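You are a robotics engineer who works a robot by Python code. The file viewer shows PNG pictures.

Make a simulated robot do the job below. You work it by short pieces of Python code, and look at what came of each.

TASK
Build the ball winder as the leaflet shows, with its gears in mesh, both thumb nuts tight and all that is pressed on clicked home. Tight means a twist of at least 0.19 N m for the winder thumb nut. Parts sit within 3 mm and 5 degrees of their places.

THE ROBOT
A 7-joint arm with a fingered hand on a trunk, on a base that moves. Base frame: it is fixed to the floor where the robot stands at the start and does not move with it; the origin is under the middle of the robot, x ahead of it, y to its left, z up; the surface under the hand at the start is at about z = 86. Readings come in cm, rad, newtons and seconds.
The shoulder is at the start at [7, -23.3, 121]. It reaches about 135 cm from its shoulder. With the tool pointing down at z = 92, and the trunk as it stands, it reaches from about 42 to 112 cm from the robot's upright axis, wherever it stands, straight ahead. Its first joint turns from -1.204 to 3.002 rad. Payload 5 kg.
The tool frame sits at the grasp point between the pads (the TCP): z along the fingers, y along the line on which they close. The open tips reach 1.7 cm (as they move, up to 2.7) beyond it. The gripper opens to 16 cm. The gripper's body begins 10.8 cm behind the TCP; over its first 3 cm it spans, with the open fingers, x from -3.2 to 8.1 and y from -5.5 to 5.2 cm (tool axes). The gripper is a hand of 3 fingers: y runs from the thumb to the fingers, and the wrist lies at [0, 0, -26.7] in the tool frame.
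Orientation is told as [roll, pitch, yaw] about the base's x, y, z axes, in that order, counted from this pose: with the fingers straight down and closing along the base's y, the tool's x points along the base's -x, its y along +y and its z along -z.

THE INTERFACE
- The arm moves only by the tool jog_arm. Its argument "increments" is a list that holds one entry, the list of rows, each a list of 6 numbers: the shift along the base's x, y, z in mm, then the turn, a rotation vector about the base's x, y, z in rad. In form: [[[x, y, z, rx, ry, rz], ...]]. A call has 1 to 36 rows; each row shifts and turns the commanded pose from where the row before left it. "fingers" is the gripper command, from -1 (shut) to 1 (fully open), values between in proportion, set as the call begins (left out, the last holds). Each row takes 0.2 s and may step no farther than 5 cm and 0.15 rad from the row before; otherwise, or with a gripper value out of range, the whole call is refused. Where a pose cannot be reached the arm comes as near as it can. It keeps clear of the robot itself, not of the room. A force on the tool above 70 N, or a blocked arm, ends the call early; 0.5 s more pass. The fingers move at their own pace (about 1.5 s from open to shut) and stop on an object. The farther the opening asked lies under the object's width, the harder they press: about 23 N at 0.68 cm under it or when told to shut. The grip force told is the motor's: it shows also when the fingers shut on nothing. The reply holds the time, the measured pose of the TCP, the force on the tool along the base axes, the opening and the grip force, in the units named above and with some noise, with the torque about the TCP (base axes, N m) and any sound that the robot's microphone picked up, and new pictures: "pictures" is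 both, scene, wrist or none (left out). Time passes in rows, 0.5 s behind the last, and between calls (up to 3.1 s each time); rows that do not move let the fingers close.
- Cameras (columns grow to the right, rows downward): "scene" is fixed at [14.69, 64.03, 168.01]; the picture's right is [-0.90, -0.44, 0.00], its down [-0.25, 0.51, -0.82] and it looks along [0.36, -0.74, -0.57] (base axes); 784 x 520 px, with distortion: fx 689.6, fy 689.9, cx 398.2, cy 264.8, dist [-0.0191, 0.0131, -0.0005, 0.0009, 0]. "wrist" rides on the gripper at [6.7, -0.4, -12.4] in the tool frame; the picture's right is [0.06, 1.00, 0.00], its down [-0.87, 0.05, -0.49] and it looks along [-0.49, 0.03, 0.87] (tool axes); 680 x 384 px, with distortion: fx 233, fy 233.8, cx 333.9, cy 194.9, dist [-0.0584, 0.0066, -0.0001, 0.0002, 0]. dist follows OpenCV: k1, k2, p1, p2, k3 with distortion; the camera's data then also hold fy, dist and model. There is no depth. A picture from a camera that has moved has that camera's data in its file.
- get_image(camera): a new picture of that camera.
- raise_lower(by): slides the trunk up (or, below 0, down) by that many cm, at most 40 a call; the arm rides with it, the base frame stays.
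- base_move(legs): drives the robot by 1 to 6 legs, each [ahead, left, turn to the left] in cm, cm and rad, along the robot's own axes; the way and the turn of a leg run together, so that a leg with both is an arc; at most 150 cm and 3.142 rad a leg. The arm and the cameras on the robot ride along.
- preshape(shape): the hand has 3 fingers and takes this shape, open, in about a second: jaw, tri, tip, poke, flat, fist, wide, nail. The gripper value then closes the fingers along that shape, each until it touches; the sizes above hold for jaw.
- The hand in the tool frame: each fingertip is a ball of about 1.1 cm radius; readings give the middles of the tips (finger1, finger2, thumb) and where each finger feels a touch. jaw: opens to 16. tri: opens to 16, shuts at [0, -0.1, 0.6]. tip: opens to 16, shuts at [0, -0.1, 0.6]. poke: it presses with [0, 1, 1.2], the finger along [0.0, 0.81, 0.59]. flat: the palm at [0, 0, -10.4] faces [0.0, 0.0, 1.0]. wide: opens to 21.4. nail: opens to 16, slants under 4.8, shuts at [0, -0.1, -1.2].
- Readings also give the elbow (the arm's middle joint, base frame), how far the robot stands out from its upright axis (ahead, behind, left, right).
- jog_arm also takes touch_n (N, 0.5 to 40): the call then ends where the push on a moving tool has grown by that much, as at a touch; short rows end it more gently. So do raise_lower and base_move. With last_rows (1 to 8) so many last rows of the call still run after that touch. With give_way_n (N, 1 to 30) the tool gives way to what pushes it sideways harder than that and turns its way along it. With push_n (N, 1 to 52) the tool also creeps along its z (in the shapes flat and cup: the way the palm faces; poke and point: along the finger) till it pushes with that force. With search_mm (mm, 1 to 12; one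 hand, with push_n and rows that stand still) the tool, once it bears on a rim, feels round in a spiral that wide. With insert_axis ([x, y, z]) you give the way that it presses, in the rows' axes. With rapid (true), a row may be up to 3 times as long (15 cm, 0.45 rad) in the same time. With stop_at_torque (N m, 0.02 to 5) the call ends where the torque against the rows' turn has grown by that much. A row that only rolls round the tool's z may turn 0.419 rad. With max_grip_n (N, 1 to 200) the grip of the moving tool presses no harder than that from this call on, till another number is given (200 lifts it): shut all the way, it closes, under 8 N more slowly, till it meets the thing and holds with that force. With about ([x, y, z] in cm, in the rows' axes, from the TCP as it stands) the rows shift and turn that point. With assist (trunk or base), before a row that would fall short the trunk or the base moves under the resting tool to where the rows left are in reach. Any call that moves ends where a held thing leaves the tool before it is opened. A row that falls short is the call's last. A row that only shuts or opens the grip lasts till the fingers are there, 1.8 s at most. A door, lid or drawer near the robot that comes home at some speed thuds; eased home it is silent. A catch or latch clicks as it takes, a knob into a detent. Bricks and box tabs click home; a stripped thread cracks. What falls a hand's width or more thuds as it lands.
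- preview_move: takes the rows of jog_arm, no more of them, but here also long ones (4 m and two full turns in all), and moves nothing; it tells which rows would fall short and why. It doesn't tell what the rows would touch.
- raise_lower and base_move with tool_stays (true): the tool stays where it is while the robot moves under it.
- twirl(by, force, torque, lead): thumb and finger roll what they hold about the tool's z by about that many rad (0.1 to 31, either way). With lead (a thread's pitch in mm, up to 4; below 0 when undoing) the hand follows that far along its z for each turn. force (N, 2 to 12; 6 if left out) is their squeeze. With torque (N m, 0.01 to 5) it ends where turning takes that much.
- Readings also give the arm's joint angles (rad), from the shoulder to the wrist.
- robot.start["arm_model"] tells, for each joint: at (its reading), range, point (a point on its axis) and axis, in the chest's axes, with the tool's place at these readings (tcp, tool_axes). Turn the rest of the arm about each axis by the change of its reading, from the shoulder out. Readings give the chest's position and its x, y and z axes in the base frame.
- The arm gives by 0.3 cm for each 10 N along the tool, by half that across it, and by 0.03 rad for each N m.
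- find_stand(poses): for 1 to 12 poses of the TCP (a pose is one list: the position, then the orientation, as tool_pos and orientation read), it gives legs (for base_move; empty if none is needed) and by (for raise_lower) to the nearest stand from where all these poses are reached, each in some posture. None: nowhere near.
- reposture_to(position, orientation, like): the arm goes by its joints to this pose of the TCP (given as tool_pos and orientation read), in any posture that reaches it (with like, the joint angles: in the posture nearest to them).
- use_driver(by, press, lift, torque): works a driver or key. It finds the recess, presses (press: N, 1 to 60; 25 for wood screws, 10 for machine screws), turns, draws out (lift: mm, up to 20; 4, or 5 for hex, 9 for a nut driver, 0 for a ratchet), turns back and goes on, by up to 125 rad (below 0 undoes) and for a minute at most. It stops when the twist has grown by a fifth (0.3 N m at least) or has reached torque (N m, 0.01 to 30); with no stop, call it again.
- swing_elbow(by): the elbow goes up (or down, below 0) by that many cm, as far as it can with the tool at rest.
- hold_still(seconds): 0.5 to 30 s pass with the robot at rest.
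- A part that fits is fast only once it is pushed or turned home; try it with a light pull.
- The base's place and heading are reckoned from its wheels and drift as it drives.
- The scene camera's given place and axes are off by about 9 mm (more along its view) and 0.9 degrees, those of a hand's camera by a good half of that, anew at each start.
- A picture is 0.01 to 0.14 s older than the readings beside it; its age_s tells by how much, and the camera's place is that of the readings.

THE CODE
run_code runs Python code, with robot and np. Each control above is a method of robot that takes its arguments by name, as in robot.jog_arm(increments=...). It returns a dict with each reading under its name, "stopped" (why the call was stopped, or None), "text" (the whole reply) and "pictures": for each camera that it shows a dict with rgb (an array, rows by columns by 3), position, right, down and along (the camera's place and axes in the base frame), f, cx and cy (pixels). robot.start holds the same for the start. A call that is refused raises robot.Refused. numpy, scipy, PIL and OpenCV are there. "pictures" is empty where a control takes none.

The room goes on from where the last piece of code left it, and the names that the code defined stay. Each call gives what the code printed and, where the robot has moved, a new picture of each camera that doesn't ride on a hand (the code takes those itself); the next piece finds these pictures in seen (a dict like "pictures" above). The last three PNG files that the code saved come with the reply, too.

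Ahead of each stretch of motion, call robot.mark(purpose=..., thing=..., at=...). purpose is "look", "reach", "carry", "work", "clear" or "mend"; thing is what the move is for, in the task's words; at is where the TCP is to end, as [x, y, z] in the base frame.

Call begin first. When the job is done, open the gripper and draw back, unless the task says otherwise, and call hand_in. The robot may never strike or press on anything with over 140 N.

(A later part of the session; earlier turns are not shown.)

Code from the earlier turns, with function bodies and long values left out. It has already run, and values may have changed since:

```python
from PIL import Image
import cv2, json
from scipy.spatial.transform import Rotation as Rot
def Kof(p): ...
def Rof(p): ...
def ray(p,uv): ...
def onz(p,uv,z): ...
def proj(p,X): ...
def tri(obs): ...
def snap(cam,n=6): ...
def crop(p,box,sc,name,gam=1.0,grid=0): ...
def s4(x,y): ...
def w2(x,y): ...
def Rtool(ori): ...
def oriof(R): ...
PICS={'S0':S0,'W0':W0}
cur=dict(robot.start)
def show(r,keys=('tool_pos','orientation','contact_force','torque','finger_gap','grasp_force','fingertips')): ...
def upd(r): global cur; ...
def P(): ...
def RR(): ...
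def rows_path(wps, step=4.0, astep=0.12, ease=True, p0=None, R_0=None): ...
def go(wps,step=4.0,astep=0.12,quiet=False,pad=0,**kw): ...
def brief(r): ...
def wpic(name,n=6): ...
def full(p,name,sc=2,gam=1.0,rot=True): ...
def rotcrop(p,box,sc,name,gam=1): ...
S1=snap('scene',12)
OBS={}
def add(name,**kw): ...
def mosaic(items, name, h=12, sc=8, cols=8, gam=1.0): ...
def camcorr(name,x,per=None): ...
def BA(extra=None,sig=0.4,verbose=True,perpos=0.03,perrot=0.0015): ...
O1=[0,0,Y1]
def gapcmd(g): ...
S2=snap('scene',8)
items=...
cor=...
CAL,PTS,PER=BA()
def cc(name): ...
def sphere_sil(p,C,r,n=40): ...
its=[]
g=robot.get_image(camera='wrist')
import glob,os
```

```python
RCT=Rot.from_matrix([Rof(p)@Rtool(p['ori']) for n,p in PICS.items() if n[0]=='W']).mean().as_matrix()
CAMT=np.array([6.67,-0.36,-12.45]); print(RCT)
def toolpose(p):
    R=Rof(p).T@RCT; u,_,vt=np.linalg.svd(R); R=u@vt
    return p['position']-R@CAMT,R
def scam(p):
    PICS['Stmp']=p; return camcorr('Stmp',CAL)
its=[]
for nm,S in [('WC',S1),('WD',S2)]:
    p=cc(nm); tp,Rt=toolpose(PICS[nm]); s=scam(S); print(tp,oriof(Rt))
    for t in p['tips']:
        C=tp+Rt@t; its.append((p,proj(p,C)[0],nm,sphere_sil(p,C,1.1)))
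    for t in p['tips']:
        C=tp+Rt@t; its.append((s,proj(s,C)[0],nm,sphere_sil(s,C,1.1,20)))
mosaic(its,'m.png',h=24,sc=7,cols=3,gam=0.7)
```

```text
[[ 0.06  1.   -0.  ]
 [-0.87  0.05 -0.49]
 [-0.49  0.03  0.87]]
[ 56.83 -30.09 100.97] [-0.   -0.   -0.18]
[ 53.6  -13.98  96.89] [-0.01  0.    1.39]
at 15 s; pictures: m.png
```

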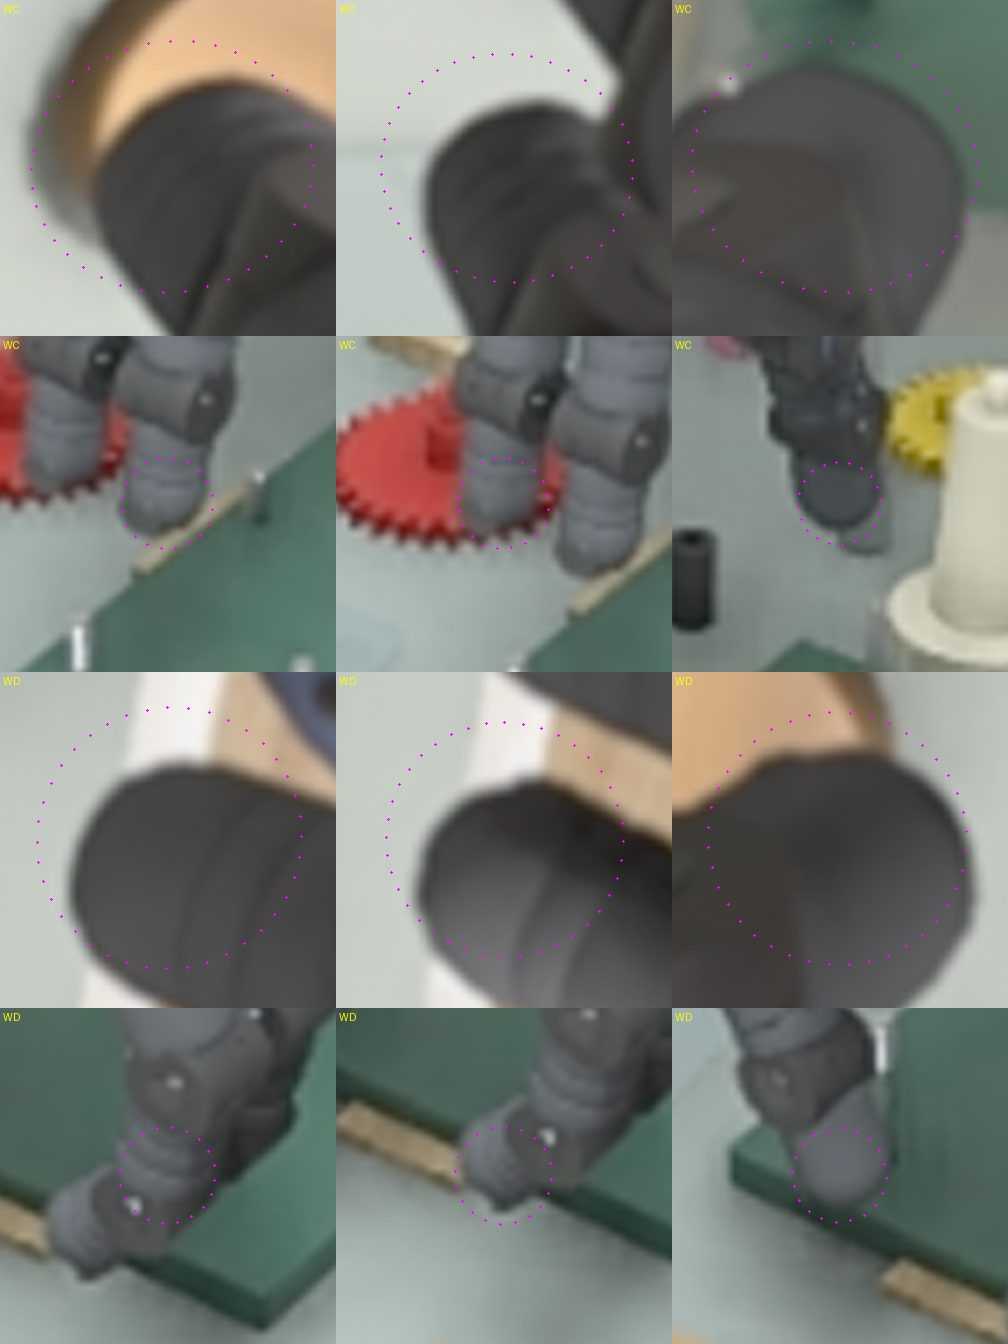

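```python
from scipy.ndimage import gaussian_filter
def rect(p,O,a,b,na,nb,res):
    A,B=np.meshgrid(np.arange(na)*res,np.arange(nb)*res)
    X=O+A[...,None]*a+B[...,None]*b; uv=proj(p,X.reshape(-1,3)).reshape(nb,na,2).astype(np.float32)
    return cv2.remap(p['rgb'].astype(np.float32),uv[...,0],uv[...,1],cv2.INTER_CUBIC,borderValue=0)
def subpk(m):
    j,i=np.unravel_index(np.argmax(m),m.shape)
    if not(0<j<m.shape[0]-1 and 0<i<m.shape[1]-1): return None
    dx=0.5*(m[j,i-1]-m[j,i+1])/(m[j,i-1]-2*m[j,i]+m[j,i+1]); dy=0.5*(m[j-1,i]-m[j+1,i])/(m[j-1,i]-2*m[j,i]+m[j+1,i])
    return i+dx,j+dy,m[j,i]
def leafmatch(O,a,b,srch):
    res=0.05; na,nb=900,660; O=O-1.5*a-1.5*b
    cams=['WL1','WL2','WA','WB','WC','W0','S0']; Rr={c:rect(cc(c),O,a,b,na,nb,res) for c in cams}
    for k in [k for k in OBS if k.startswith('L')]: del OBS[k]
    cents=[(1.5+1+10*i+5,1.5+1+8.3*j+3.8) for i in range(4) for j in range(3)]+[(1.5+1+10*i,1.5+1+8.3*j+7.3) for i in range(1,4) for j in range(3)]
    h=56; s=int(srch/res)
    for n,(ca,cb) in enumerate(cents):
        i,j=int(ca/res),int(cb/res); ref='WL1' if ca<22 else 'WL2'
        T=Rr[ref][j-h:j+h+1,i-h:i+h+1]
        if (T.mean(2)<45).mean()>0.12: continue
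        d={ref:proj(cc(ref),O+i*res*a+j*res*b)[0]}
        for c in cams:
            if c==ref: continue
            Tb=gaussian_filter(T,(0,0,0) if c[:2]=='WL' else (2.5,2.5,0))
            I=Rr[c][max(j-h-s,0):j+h+s+1,max(i-h-s,0):i+h+s+1]
            pk=subpk(cv2.matchTemplate(I,Tb,cv2.TM_CCOEFF_NORMED))
            if pk and pk[2]>0.9:
                ii=pk[0]+max(i-h-s,0)+h; jj=pk[1]+max(j-h-s,0)+h
                d[c]=proj(cc(c),O+ii*res*a+jj*res*b)[0]
        if len(d)>1: OBS['L%d'%n]=d
    Image.fromarray(np.clip(np.vstack([np.hstack([Rr[c][::-1] for c in cs]) for cs in (('WL1','WL2'),('WB','S0'))]),0,255).astype(np.uint8)).save('m.png')
Ol=onz(cc('WA'),w2(592,443),86.9); Or=onz(cc('WB'),w2(480,423),86.9); print(Ol,Or)
a=(Or-Ol)/np.linalg.norm(Or-Ol); b=np.array([-a[1]*0.5,a[0]*0.5,0.866])
for it in range(2):
    leafmatch(Ol,a,b,1.5 if it==0 else 0.6)
    CAL,PTS,PER=BA()
    Q=np.array([v for k,v in PTS.items() if k[0]=='L']); m=Q.mean(0); n_=np.linalg.svd(Q-m)[2][2]; print(len(Q),n_,((Q-m)@n_).std())
    Ol=Ol-((Ol-m)@n_)*n_; a=a-(a@n_)*n_; a/=np.linalg.norm(a); b=np.cross(n_,a); b*=np.sign(b[2])
for k in ['ax1','ax2','ax3','ax4','w1','w2','w3','white','bBL','bFL','tFL','tBL']: print(k,PTS[k])
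```

```text
[ 84.73 -29.55  86.9 ] [ 78.05 -71.46  86.9 ]
cal [ 0.01 -0.4   0.74] [ 7.8 -3.   0.3] [-0.35 -0.16 -1.41] [-3.2 -6.8  2.4]
sd [0.04 0.08 0.11] [1.6 1.2 1.3]
S0 47 rms 0.25 [] 
W0 14 rms 0.51 [('gst', [0.1, -1.3]), ('bBL', [1.1, 0.0]), ('knob', [-1.3, -1.1]), ('blk4', [-0.9, 0.2])] [-0.2  0.1  0.  -1.1 -0.4 -1.2]
WA 26 rms 0.33 [('sBL', [0.8, -0.5]), ('knob', [1.3, 0.3])] [ 0.1 -0.1 -0.2  0.8  1.1  0.2]
WB 32 rms 0.21 [] [ 0.  -0.1 -0.3  0.4  1.1 -0.5]
WC 27 rms 0.31 [('blk1', [-1.5, -0.2])] [ 0.   0.3  0.2  0.  -0.4  0. ]
WD 13 rms 0.4 [('bBL', [-0.6, -0.8]), ('otop', [0.2, 1.5])] [ 0.   0.   0.3  0.  -0.5  1.3]
WL1 13 rms 0.13 [] [ 0.2 -0.3 -0.3  0.1  0.1  0.7]
WL2 12 rms 0.08 [] [-0.1  0.1  0.2 -0.  -0.9 -0.4]
16 [ 0.86 -0.14 -0.5 ] 0.024697376066725313
cal [ 0.01 -0.39  0.72] [ 7.7 -3.1  0.1] [-0.32 -0.19 -1.37] [-2.9 -6.9  2.3]
sd [0.04 0.08 0.11] [1.6 1.2 1.3]
S0 46 rms 0.25 [] 
W0 14 rms 0.52 [('gst', [0.1, -1.3]), ('bBL', [1.1, 0.0]), ('knob', [-1.4, -1.1]), ('blk4', [-0.9, 0.2])] [-0.2  0.1  0.  -0.9 -0.3 -1.4]
WA 26 rms 0.33 [('sBL', [0.8, -0.5]), ('knob', [1.3, 0.4])] [ 0.1 -0.1 -0.2  0.8  1.1  0.3]
WB 29 rms 0.21 [] [ 0.  -0.1 -0.3  0.3  1.1 -0.4]
WC 26 rms 0.32 [('blk1', [-1.5, -0.2])] [ 0.   0.3  0.2 -0.  -0.4  0.1]
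WD 13 rms 0.4 [('bBL', [-0.6, -0.8]), ('otop', [0.2, 1.5])] [ 0.   0.   0.3  0.1 -0.5  1.3]
WL1 13 rms 0.12 [] [ 0.3 -0.3 -0.3  0.1  0.1  0.7]
WL2 12 rms 0.06 [] [-0.2  0.1  0.3 -0.  -1.2 -0.6]
16 [ 0.86 -0.14 -0.5 ] 0.03305650145314263
ax1 [ 56.06 -26.91  91.09]
ax2 [ 55.17 -31.95  91.14]
ax3 [ 54.18 -37.42  91.17]
ax4 [ 53.47 -41.19  91.18]
w1 [55.02 -1.81 88.32]
w2 [54.31 -5.79 88.36]
w3 [53.59 -9.69 88.3 ]
white [65.57 -3.74 88.48]
bBL [ 64.93 -22.47  88.43]
bFL [ 49.25 -19.65  88.33]
tFL [51.36  2.88 86.89]
tBL [87.41 -3.65 86.89]
at 15 s; pictures: m.png
```

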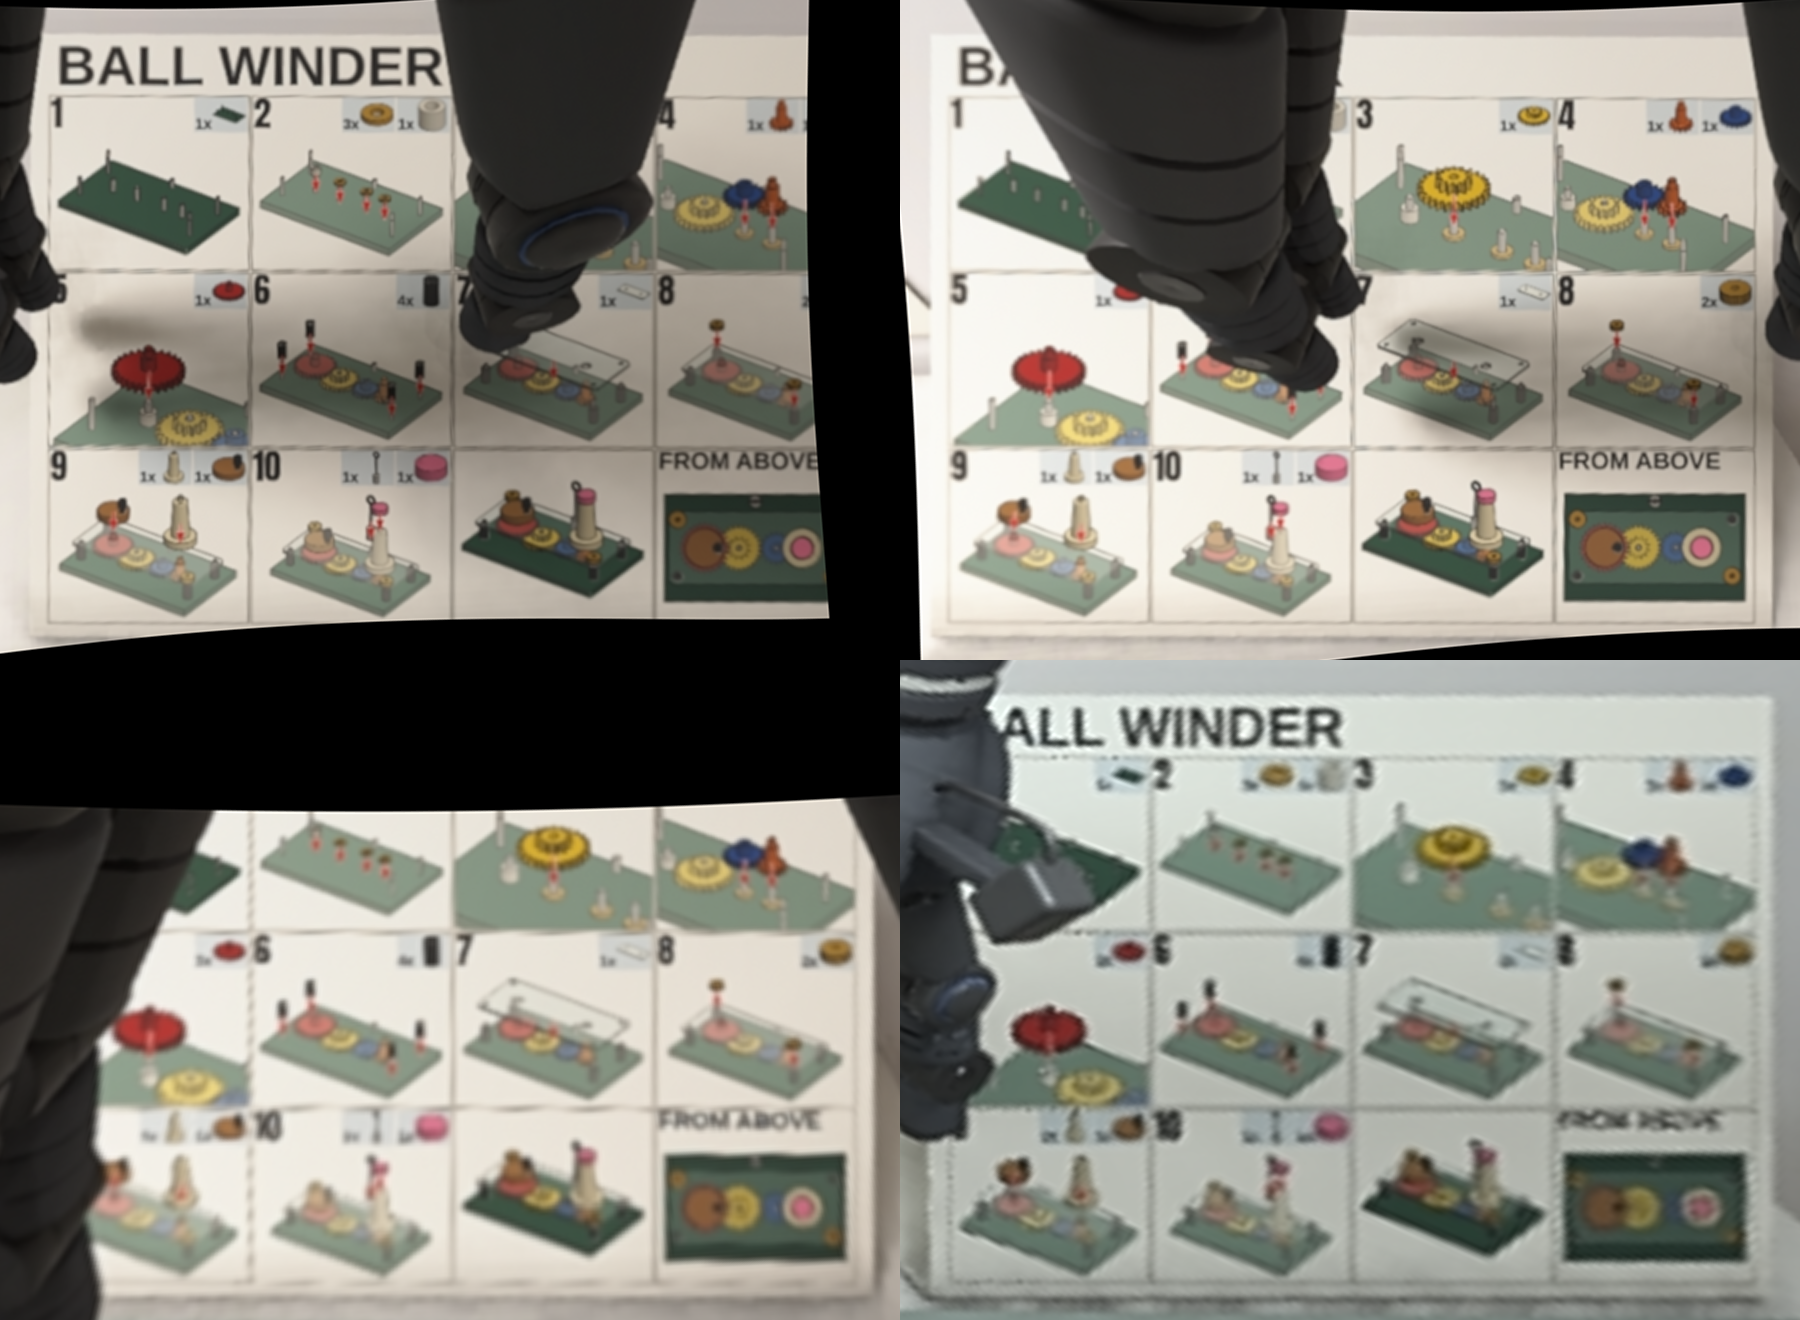

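```python
TP=None
def sync():
    global TP
    TP=toolpose(robot.get_image(camera='wrist')['pictures']['wrist']); return TP
def P(): return sync()[0]
def RR(): return TP[1]
_brief=brief
def brief(r):
    tp,R=sync()
    print('t',r['clock'],'TP',tp,np.round(oriof(R),3).tolist(),'read',r['tool_pos'],'F',r['contact_force'],'T',r['torque'],'gap',r['finger_gap'],'grip',r['grasp_force'],'stop',r['stopped'])
    std=('clock','tool_pos','orientation','contact_force','torque','finger_gap','grasp_force','shape','joint angles','elbow','trunk travel','robot x','stands out','chest','joints allow')
    for l in r['text'].split('\n'):
        if not l.startswith(std): print('   ',l)
def wpic(name,n=6):
    p=snap('wrist',n); p['tp'],Rt=toolpose(p); p['ori']=oriof(Rt); p['Rt']=Rt; p['tips']=np.array(cur['fingertips']); PICS[name]=p; return cc(name)
def circ(C,r,n=36,R=np.eye(3)):
    t=np.linspace(0,2*np.pi,n,endpoint=False); return np.array(C)+r*(np.outer(np.cos(t),R[:,0])+np.outer(np.sin(t),R[:,1]))
def tcp_for(obj,ori,off): return np.array(obj,float)-Rtool(ori)@np.array(off,float)
g=tcp_for([*PTS['w3'][:2],88.13],O1,[0,0.19,0.58]); print(g)
robot.mark(purpose='reach',thing='brass washer',at=[float(x) for x in g])
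r=go([(g+[0,0,2.6],O1)],fingers=gapcmd(3.2),step=2.5)
p=wpic('WE'); 
mosaic([(p,proj(p,PTS['w3'])[0],'w3',np.vstack([proj(p,circ(PTS[k],1.1)) for k in('w3','w2')]+[sphere_sil(p,p['tp']+p['Rt']@t,1.1) for t in p['tips']]))],'m.png',h=70,sc=8,gam=0.8)
```

```text
[53.78 -9.72 88.71]
t 17.4 TP [53.82 -9.62 91.51] [0.002, 0.005, 1.4] read [53.69, -9.56, 91.42] F [-0.3, 0.2, 0.3] T [0.0, -0.01, -0.01] gap 3.1 grip 0.0 stop None
    fingertips: [[1.56, 2.69, 0.72], [-1.56, 2.64, 0.7], [0.06, -2.85, 0.44]]
at 17 s; pictures: scene, m.png
```

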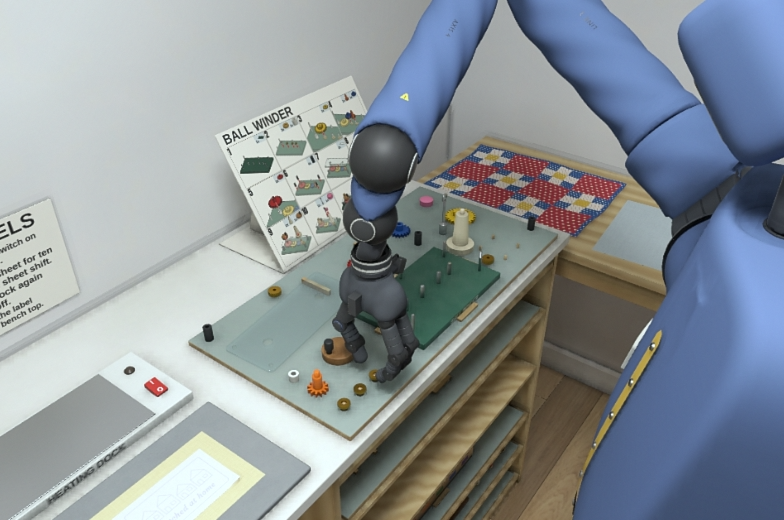

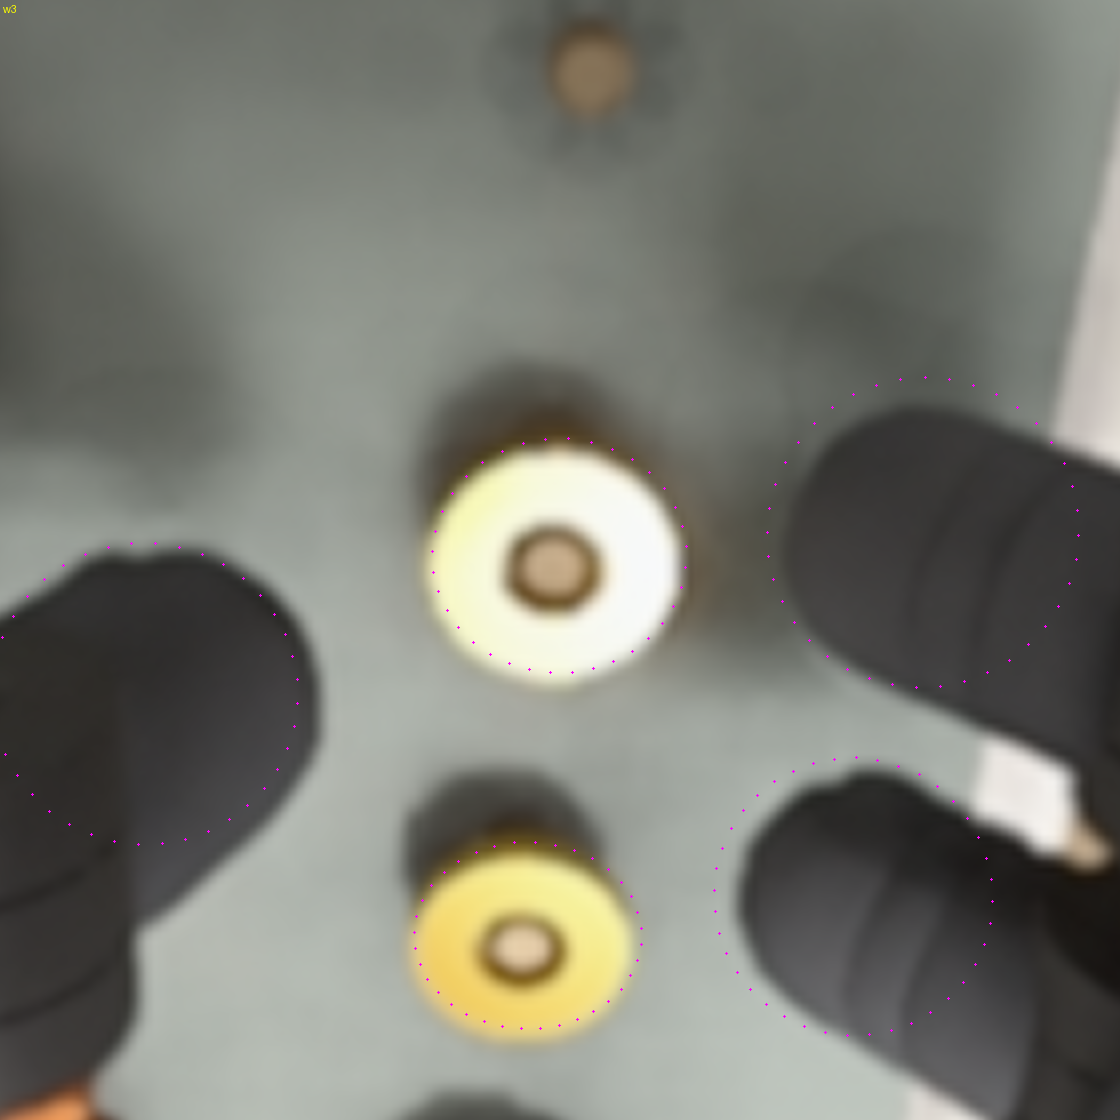

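```python
def mz(c,uv,h=70,sc=8,p=None):
    W=2*h*sc; return np.array(c)+(np.array(uv)-(W-1)/2)/sc
c0=proj(p,PTS['w3'])[0]
OBS['w3']['WE']=mz(c0,(553,569)); OBS['w2']['WE']=mz(c0,(521,951)); OBS['peg']['WE']=mz(c0,(593,72))
CAL,PTS,PER=BA(); print(PTS['w3'],PTS['w2'],PTS['ax4'])
p=cc('WE'); w=onz(p,OBS['w3']['WE'],PTS['w3'][2]); print(w)
g=tcp_for([*w[:2],88.13],O1,[0,0.19,0.58])
r=go([(g+[0,0,0.8],O1),(g+[0,0,-0.25],O1)],step=0.35,touch_n=2.0)
```

```text
cal [ 0.02 -0.38  0.71] [ 7.6 -3.4 -0.3] [-0.28 -0.23 -1.32] [-2.4 -7.   2. ]
sd [0.04 0.08 0.11] [1.6 1.2 1.3]
S0 46 rms 0.25 [] 
W0 14 rms 0.52 [('gst', [0.1, -1.3]), ('bBL', [1.0, 0.0]), ('knob', [-1.4, -1.1]), ('blk4', [-0.9, 0.2])] [-0.2  0.   0.  -0.8 -0.  -1.2]
WA 26 rms 0.33 [('sBL', [0.7, -0.5]), ('knob', [1.3, 0.4])] [ 0.1 -0.1 -0.1  0.9  1.1  0.2]
WB 29 rms 0.22 [] [ 0.  -0.1 -0.3  0.2  1.  -0.4]
WC 26 rms 0.33 [('blk1', [-1.6, -0.2])] [-0.   0.3  0.2 -0.  -0.5 -0.2]
WD 13 rms 0.4 [('bBL', [-0.6, -0.8]), ('otop', [0.2, 1.5])] [ 0.1  0.1  0.5  0.9 -0.1  1.3]
WE 3 rms 0.24 [] [-0.1 -0.1 -0.1 -0.9 -0.5  0.3]
WL1 13 rms 0.12 [] [ 0.2 -0.3 -0.3  0.1  0.2  0.7]
WL2 12 rms 0.06 [] [-0.2  0.1  0.2 -0.1 -1.2 -0.7]
[53.61 -9.65 88.35] [54.33 -5.75 88.41] [ 53.47 -41.16  91.2 ]
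[53.62 -9.65 88.35]
t 19.7 TP [53.87 -9.55 89.2 ] [0.002, -0.003, 1.39] read [53.6, -9.77, 89.08] F [0.6, -0.8, 0.4] T [-0.04, 0.0, 0.01] gap 3.11 grip 0.1 stop stopped in row 9: the force on the tool changed by as much as was asked; the commanded pose now lies on the row's line, as far along as the tool got
    fingertips: [[1.56, 2.69, 0.72], [-1.56, 2.64, 0.7], [0.06, -2.85, 0.44]]
    touch: [[1.74, 2.58, 1.95], -, [0.29, -3.15, 1.88]]
    stopped in row 9: the force on the tool changed by as much as was asked; the commanded pose now lies on the row's line, as far along as the tool got
at 20 s; pictures: scene
```

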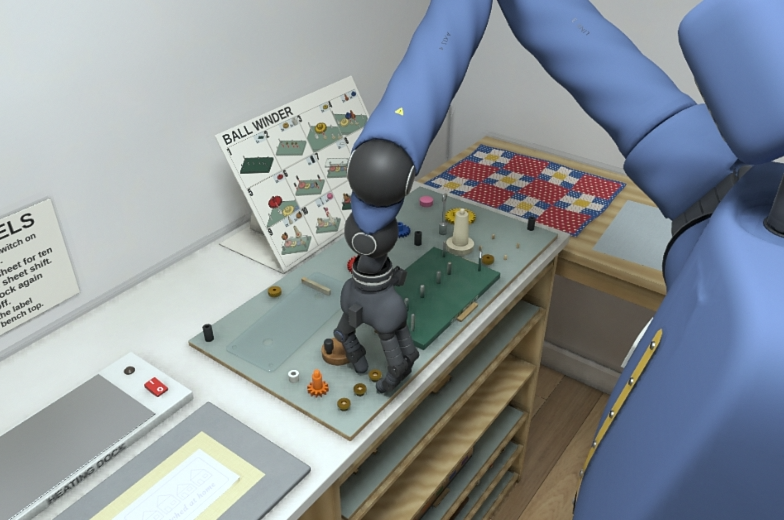

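```python
p=wpic('WF'); S=scam(snap('scene',8))
tipsW=[p['tp']+p['Rt']@t for t in p['tips']]
touch=[p['tp']+p['Rt']@np.array(t) for t in ([1.74,2.58,1.95],[0.29,-3.15,1.88])]; print(touch)
mosaic([(p,proj(p,PTS['w3'])[0],'w3',np.vstack([proj(p,circ(PTS[k],1.1)) for k in('w3','w2')]+[sphere_sil(p,t,1.1) for t in tipsW]+[proj(p,touch)]))],'m.png',h=70,sc=8,gam=0.8)
mosaic([(S,proj(S,PTS['w3'])[0],'w3',np.vstack([proj(S,circ(PTS[k],1.1,16)) for k in('w3','w2')]+[sphere_sil(S,t,1.1,16) for t in tipsW]+[proj(S,touch)]))],'a.png',h=36,sc=14,gam=0.7)
print(cur['text'])
```

```text
[array([ 51.02, -10.79,  87.25]), array([ 56.92, -10.39,  87.31])]
clock: 19.7
tool_pos: [53.6, -9.77, 89.08]
orientation: [0.004, -0.003, 1.393]
contact_force: [0.6, -0.8, 0.4]
torque: [-0.04, 0.0, 0.01]
finger_gap: 3.11
grasp_force: 0.1
shape: tip
fingertips: [[1.56, 2.69, 0.72], [-1.56, 2.64, 0.7], [0.06, -2.85, 0.44]]
touch: [[1.74, 2.58, 1.95], -, [0.29, -3.15, 1.88]]
joint angles: [2.133, 0.485, -2.15, 2.344, -1.026, 0.159, 0.365]
elbow: [51.36, -46.63, 146.4]
joints allow a turn about the tool's z of: [2.618, -3.316]
trunk travel left (down, up): [-60.0, 34.0]
robot x, y, heading: [-0.21, -0.41, 0.002]
stands out: [61.8, 28.0, 28.0, 56.5]
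chest position: [0.38, -0.34, 121.0]
chest axes: [[1.0, 0.0, -0.004], [0.0, 1.0, 0.0032], [0.004, -0.0032, 1.0]]
stopped in row 9: the force on the tool changed by as much as was asked; the commanded pose now lies on the row's line, as far along as the tool got
at 20 s; pictures: m.png, a.png
```

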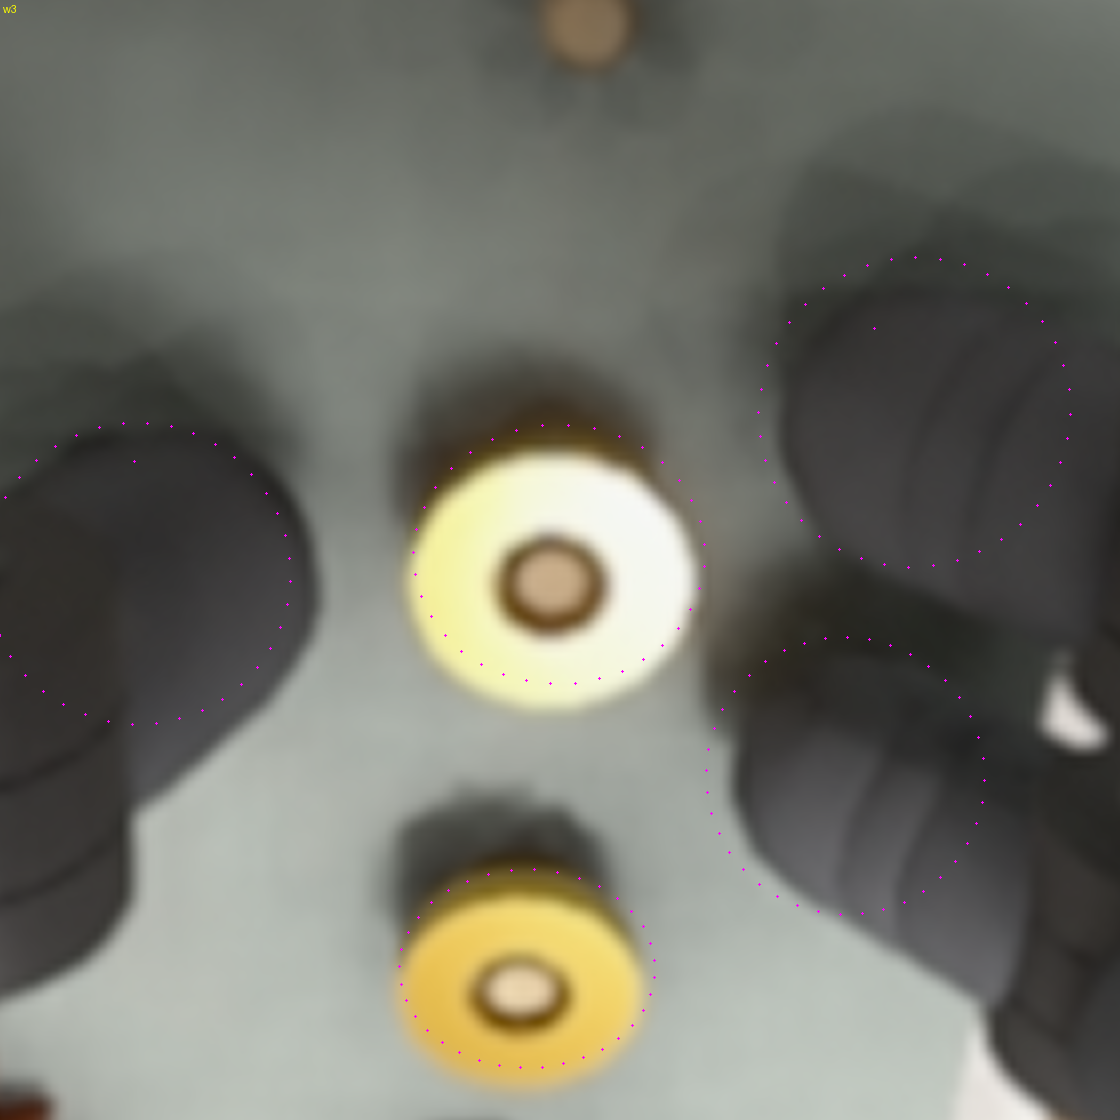

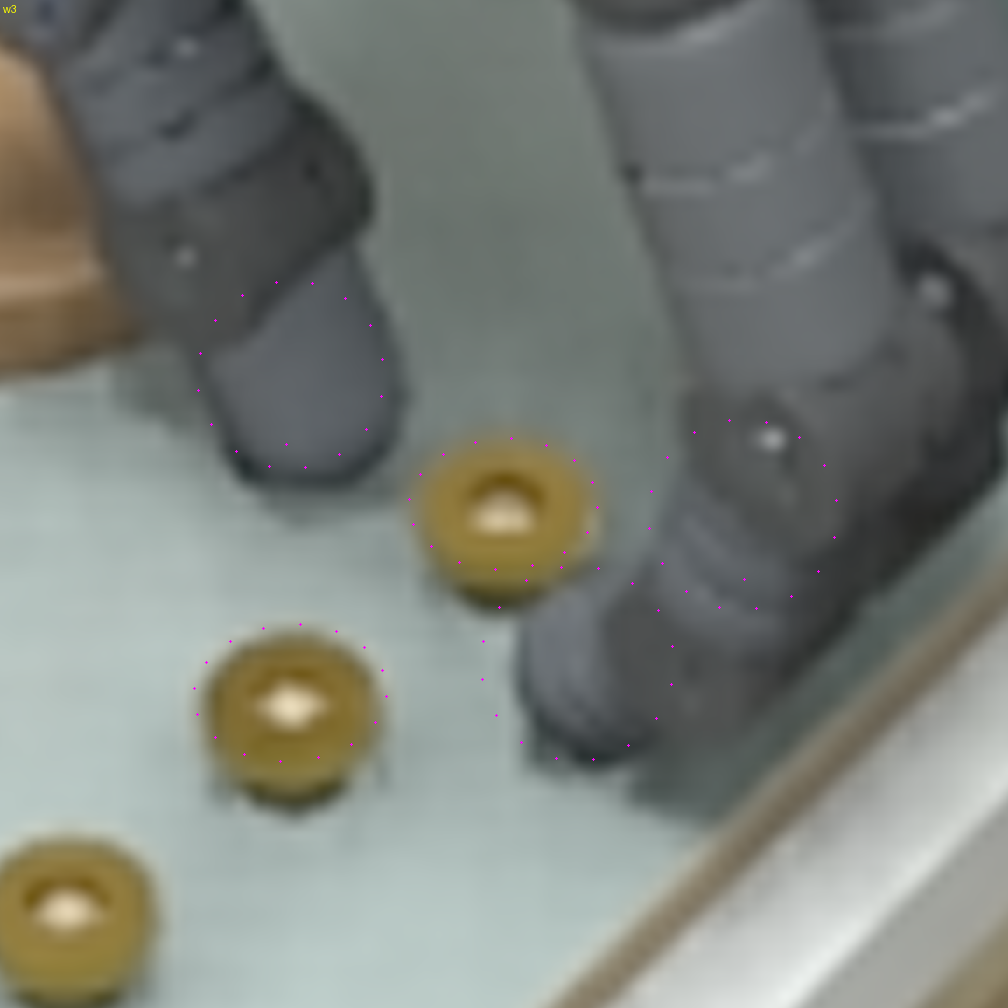

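```python
c0=proj(p,PTS['w3'])[0]
OBS['w3']['WF']=mz(c0,(552,585)); OBS['w2']['WF']=mz(c0,(520,995)); OBS['peg']['WF']=mz(c0,(587,22))
ex=lambda x,X: np.array([(X['tFL'][2]-87.33)/0.12])
def refit(**k):
    global CAL,PTS,PER
    CAL,PTS,PER=BA(extra=ex,sig=0.35,perpos=0.08,perrot=0.003,**k)
refit()
for k in ['ax1','ax2','ax3','ax4','w1','w2','w3','white','bBL','bFL','tFL','tBL']: print(k,PTS[k])
def toolcam(like='WF'):
    # wrist camera in the tool frame (calibrated)
    p=dict(PICS[like]); p['position']=CAMT+RCT.T@CAL[:3]; Rn=Rot.from_rotvec(CAL[3:6]).as_matrix()@RCT; p['right'],p['down'],p['along']=Rn; return p
TC=toolcam(); print(TC['position'])
for z in (0.3,0.45,0.6): print(z,onz(TC,OBS['w3']['WF'],z))
for c in PER:
    if c in ('WD','WE','WF'):
        q=cc(c); R=Rof(q).T@Rof(TC); print(c,q['position']-R@TC['position'],oriof(R).round(4).tolist())
```

```text
cal [ 0.04 -0.24  0.5 ] [ 6.2 -3.5 -1.5] [-0.05 -0.38 -1.  ] [-0.9 -8.2  1.9]
sd [0.07 0.09 0.11] [2.3 1.9 2.1]
S0 46 rms 0.25 [('blk4', [0.4, 0.8])] 
W0 14 rms 0.52 [('gst', [0.1, -1.2]), ('bBL', [0.9, 0.1]), ('knob', [-1.6, -1.0]), ('blk4', [-1.0, 0.2])] [-0.3 -0.3  0.2 -0.2 -0.  -1.2]
WA 26 rms 0.33 [('knob', [1.4, 0.4])] [ 0.2 -0.  -0.1  1.4  1.7  0.3]
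WB 29 rms 0.21 [] [-0.4 -0.  -0.6  0.2  0.2 -0.9]
WC 26 rms 0.33 [('blk1', [-1.6, -0.2]), ('cH2', [0.3, 0.9])] [-0.1  0.8  0.7 -0.4  0.2 -0.1]
WD 13 rms 0.38 [('bBL', [-0.5, -0.8]), ('otop', [0.2, 1.4])] [ 0.5  0.5  1.3  1.2 -1.2  0.8]
WE 3 rms 0.17 [] [-0.   0.3 -0.3  0.1 -0.7  1.6]
WF 3 rms 0.04 [] [-0.5 -0.9 -0.3 -1.6 -0.8 -0. ]
WL1 13 rms 0.08 [] [ 0.8 -0.6 -0.4  0.7  0.7  0.4]
WL2 12 rms 0.05 [] [ 0.1  0.1  0.3 -0.3 -0.9 -1.2]
ax1 [ 56.03 -26.83  91.42]
ax2 [ 55.14 -31.86  91.46]
ax3 [ 54.14 -37.32  91.48]
ax4 [ 53.43 -41.09  91.48]
w1 [55.02 -1.79 88.72]
w2 [54.31 -5.74 88.75]
w3 [53.59 -9.63 88.69]
white [65.54 -3.72 88.85]
bBL [ 64.89 -22.41  88.78]
bFL [ 49.23 -19.57  88.71]
tFL [51.38  2.9  87.3 ]
tBL [87.3  -3.63 87.28]
[  6.63  -0.31 -11.89]
0.3 [0.1  0.21 0.3 ]
0.45 [0.02 0.22 0.45]
0.6 [-0.06  0.22  0.6 ]
WD [ 53.63 -13.91  97.02] [-0.0053, -0.0007, 1.3928]
WE [53.81 -9.58 91.48] [0.0016, 0.0044, 1.4015]
WF [53.81 -9.65 89.15] [0.0028, -0.001, 1.3904]
at 20 s; pictures: none, as the robot has not moved
```

```python
Z=[0.]*6
def jog(rows,**kw):
    r=upd(robot.jog_arm(increments=[[[float(v) for v in x] for x in rows]],**kw)); brief(r); return r
r=jog([[0,0,0.5,0,0,0],Z,Z,Z],fingers=-1,max_grip_n=15)
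def toolview(name,z=0.45,r_=1.1,c=(0,0.2),h=60,sc=8,fn='m.png',gam=0.8,extra=None):
    p=wpic(name); q=dict(TC); q['rgb']=p['rgb']; C=np.array([c[0],c[1],z])
    pts=[proj(q,circ(C,r_)),proj(q,C)]+[sphere_sil(q,t,1.1,20) for t in p['tips']]
    if extra is not None: pts.append(extra(p))
    c0=proj(q,C)[0]; mosaic([(q,c0,name,np.vstack(pts))],fn,h=h,sc=sc,gam=gam); return p,c0
p,c0=toolview('Wt')
```

```text
t 21.0 TP [53.87 -9.58 89.24] [0.002, -0.003, 1.39] read [53.58, -9.8, 89.12] F [2.5, 0.6, 0.7] T [0.0, -0.03, 0.01] gap 0.8 grip 12.7 stop None
    mean force: [0.45, 0.04, 0.55]
    fingertips: [[1.55, 1.35, 0.62], [-1.41, 1.21, 0.6], [0.0, -1.68, 0.54]]
    touch: [[0.8, 0.92, 0.78], [-0.72, 0.89, 0.68], [0.21, -0.78, 0.65]]
at 21 s; pictures: scene, m.png
```

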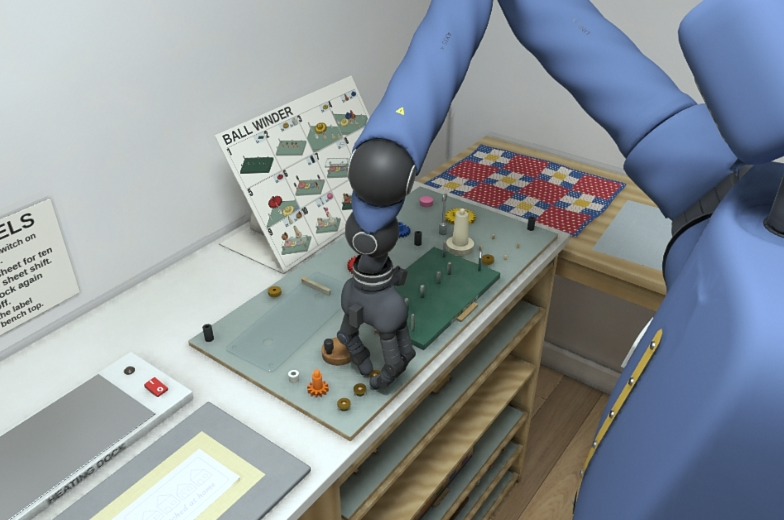

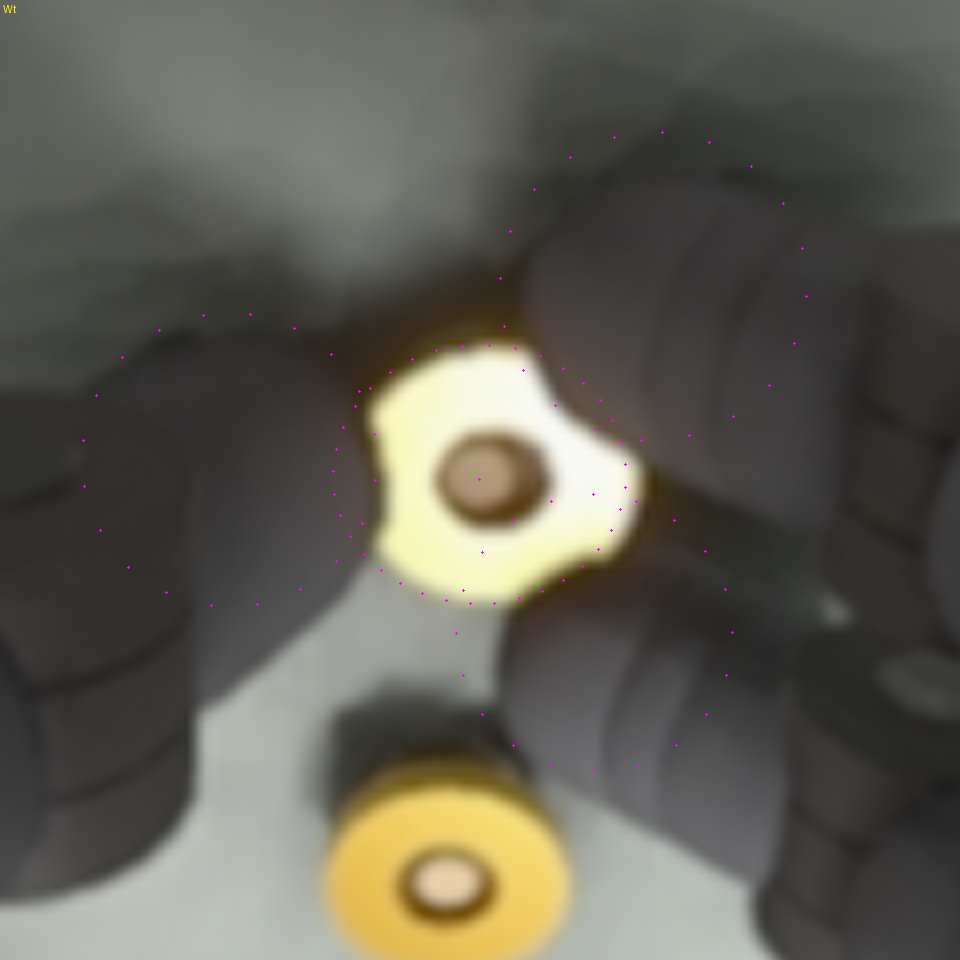

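```python
def mzz(c0,uv,h=60,sc=8): return mz(c0,uv,h,sc)
off=onz(TC,mzz(c0,(494,479)),0.5); print(off)
tgt=tcp_for([*PTS['ax4'][:2],89.5],O1,[off[0],off[1],0.5])
robot.mark(purpose='carry',thing='brass washer',at=[float(tgt[0]),float(tgt[1]),90.7])
p0=P(); R_=RR()
rows=[[0,0,4,0,0,0],[0,0,8,0,0,0]]+rows_path([(p0+[0,-1.5,5],O1),(p0+[0,-6,7.2],O1),([tgt[0],tgt[1],96.4],O1)],p0=p0+[0,0,1.2],R_0=R_)
r=jog(rows)
def ax_overlay(names,rad=0.4):
    def f(p): return np.vstack([proj(p,circ(PTS[n],rad,12)) for n in names])
    return f
p,c0=toolview('W10',z=0.5,c=off[:2],h=80,sc=7,extra=ax_overlay(['ax4','ax3','ax2']))
```

```text
[-0.02  0.31  0.5 ]
t 24.1 TP [ 53.46 -41.23  96.45] [0.001, -0.002, 1.403] read [53.4, -41.45, 96.28] F [0.6, -0.2, 0.4] T [0.02, -0.04, -0.01] gap 0.42 grip 14.8 stop None
    fingertips: [[1.51, 0.81, 0.44], [-1.55, 0.66, 0.42], [0.03, -0.81, 0.22]]
    touch: [[0.81, 0.65, 1.16], [-0.9, 0.26, 1.14], [0.11, -0.62, 1.29]]
at 24 s; pictures: scene, m.png
```

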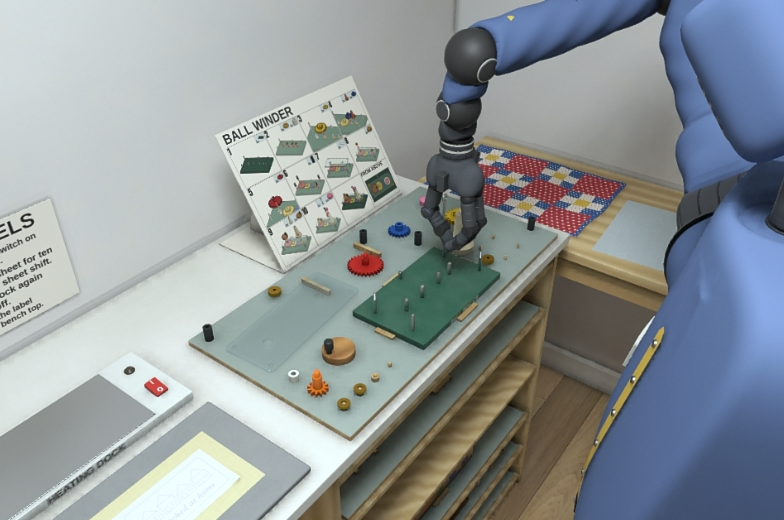

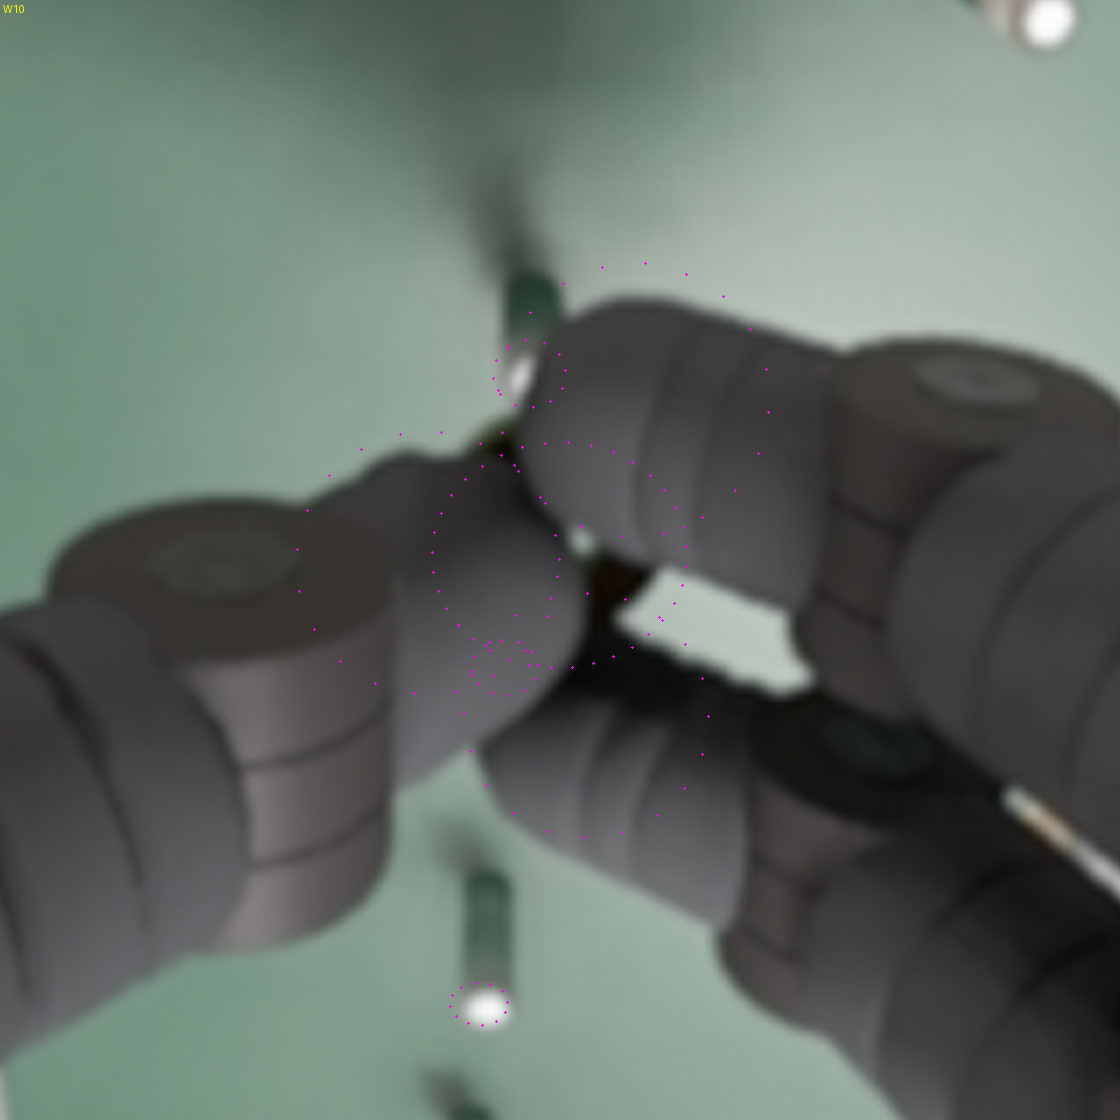

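```python
S=scam(snap('scene',8)); p=wpic('W10')
C=p['tp']+p['Rt']@np.array([0,0.3,1.2])
mosaic([(S,proj(S,C)[0],'s',proj(S,circ(C,1.1,16)))],'a.png',h=36,sc=14,gam=0.6)
q=dict(TC); q['rgb']=p['rgb']; c0=proj(q,[0,0.3,1.2])[0]
mosaic([(q,c0,'w',proj(q,circ([0,0.3,1.0],1.1)))],'m.png',h=40,sc=12,gam=0.45)
```

```text
at 24 s; pictures: a.png, m.png
```

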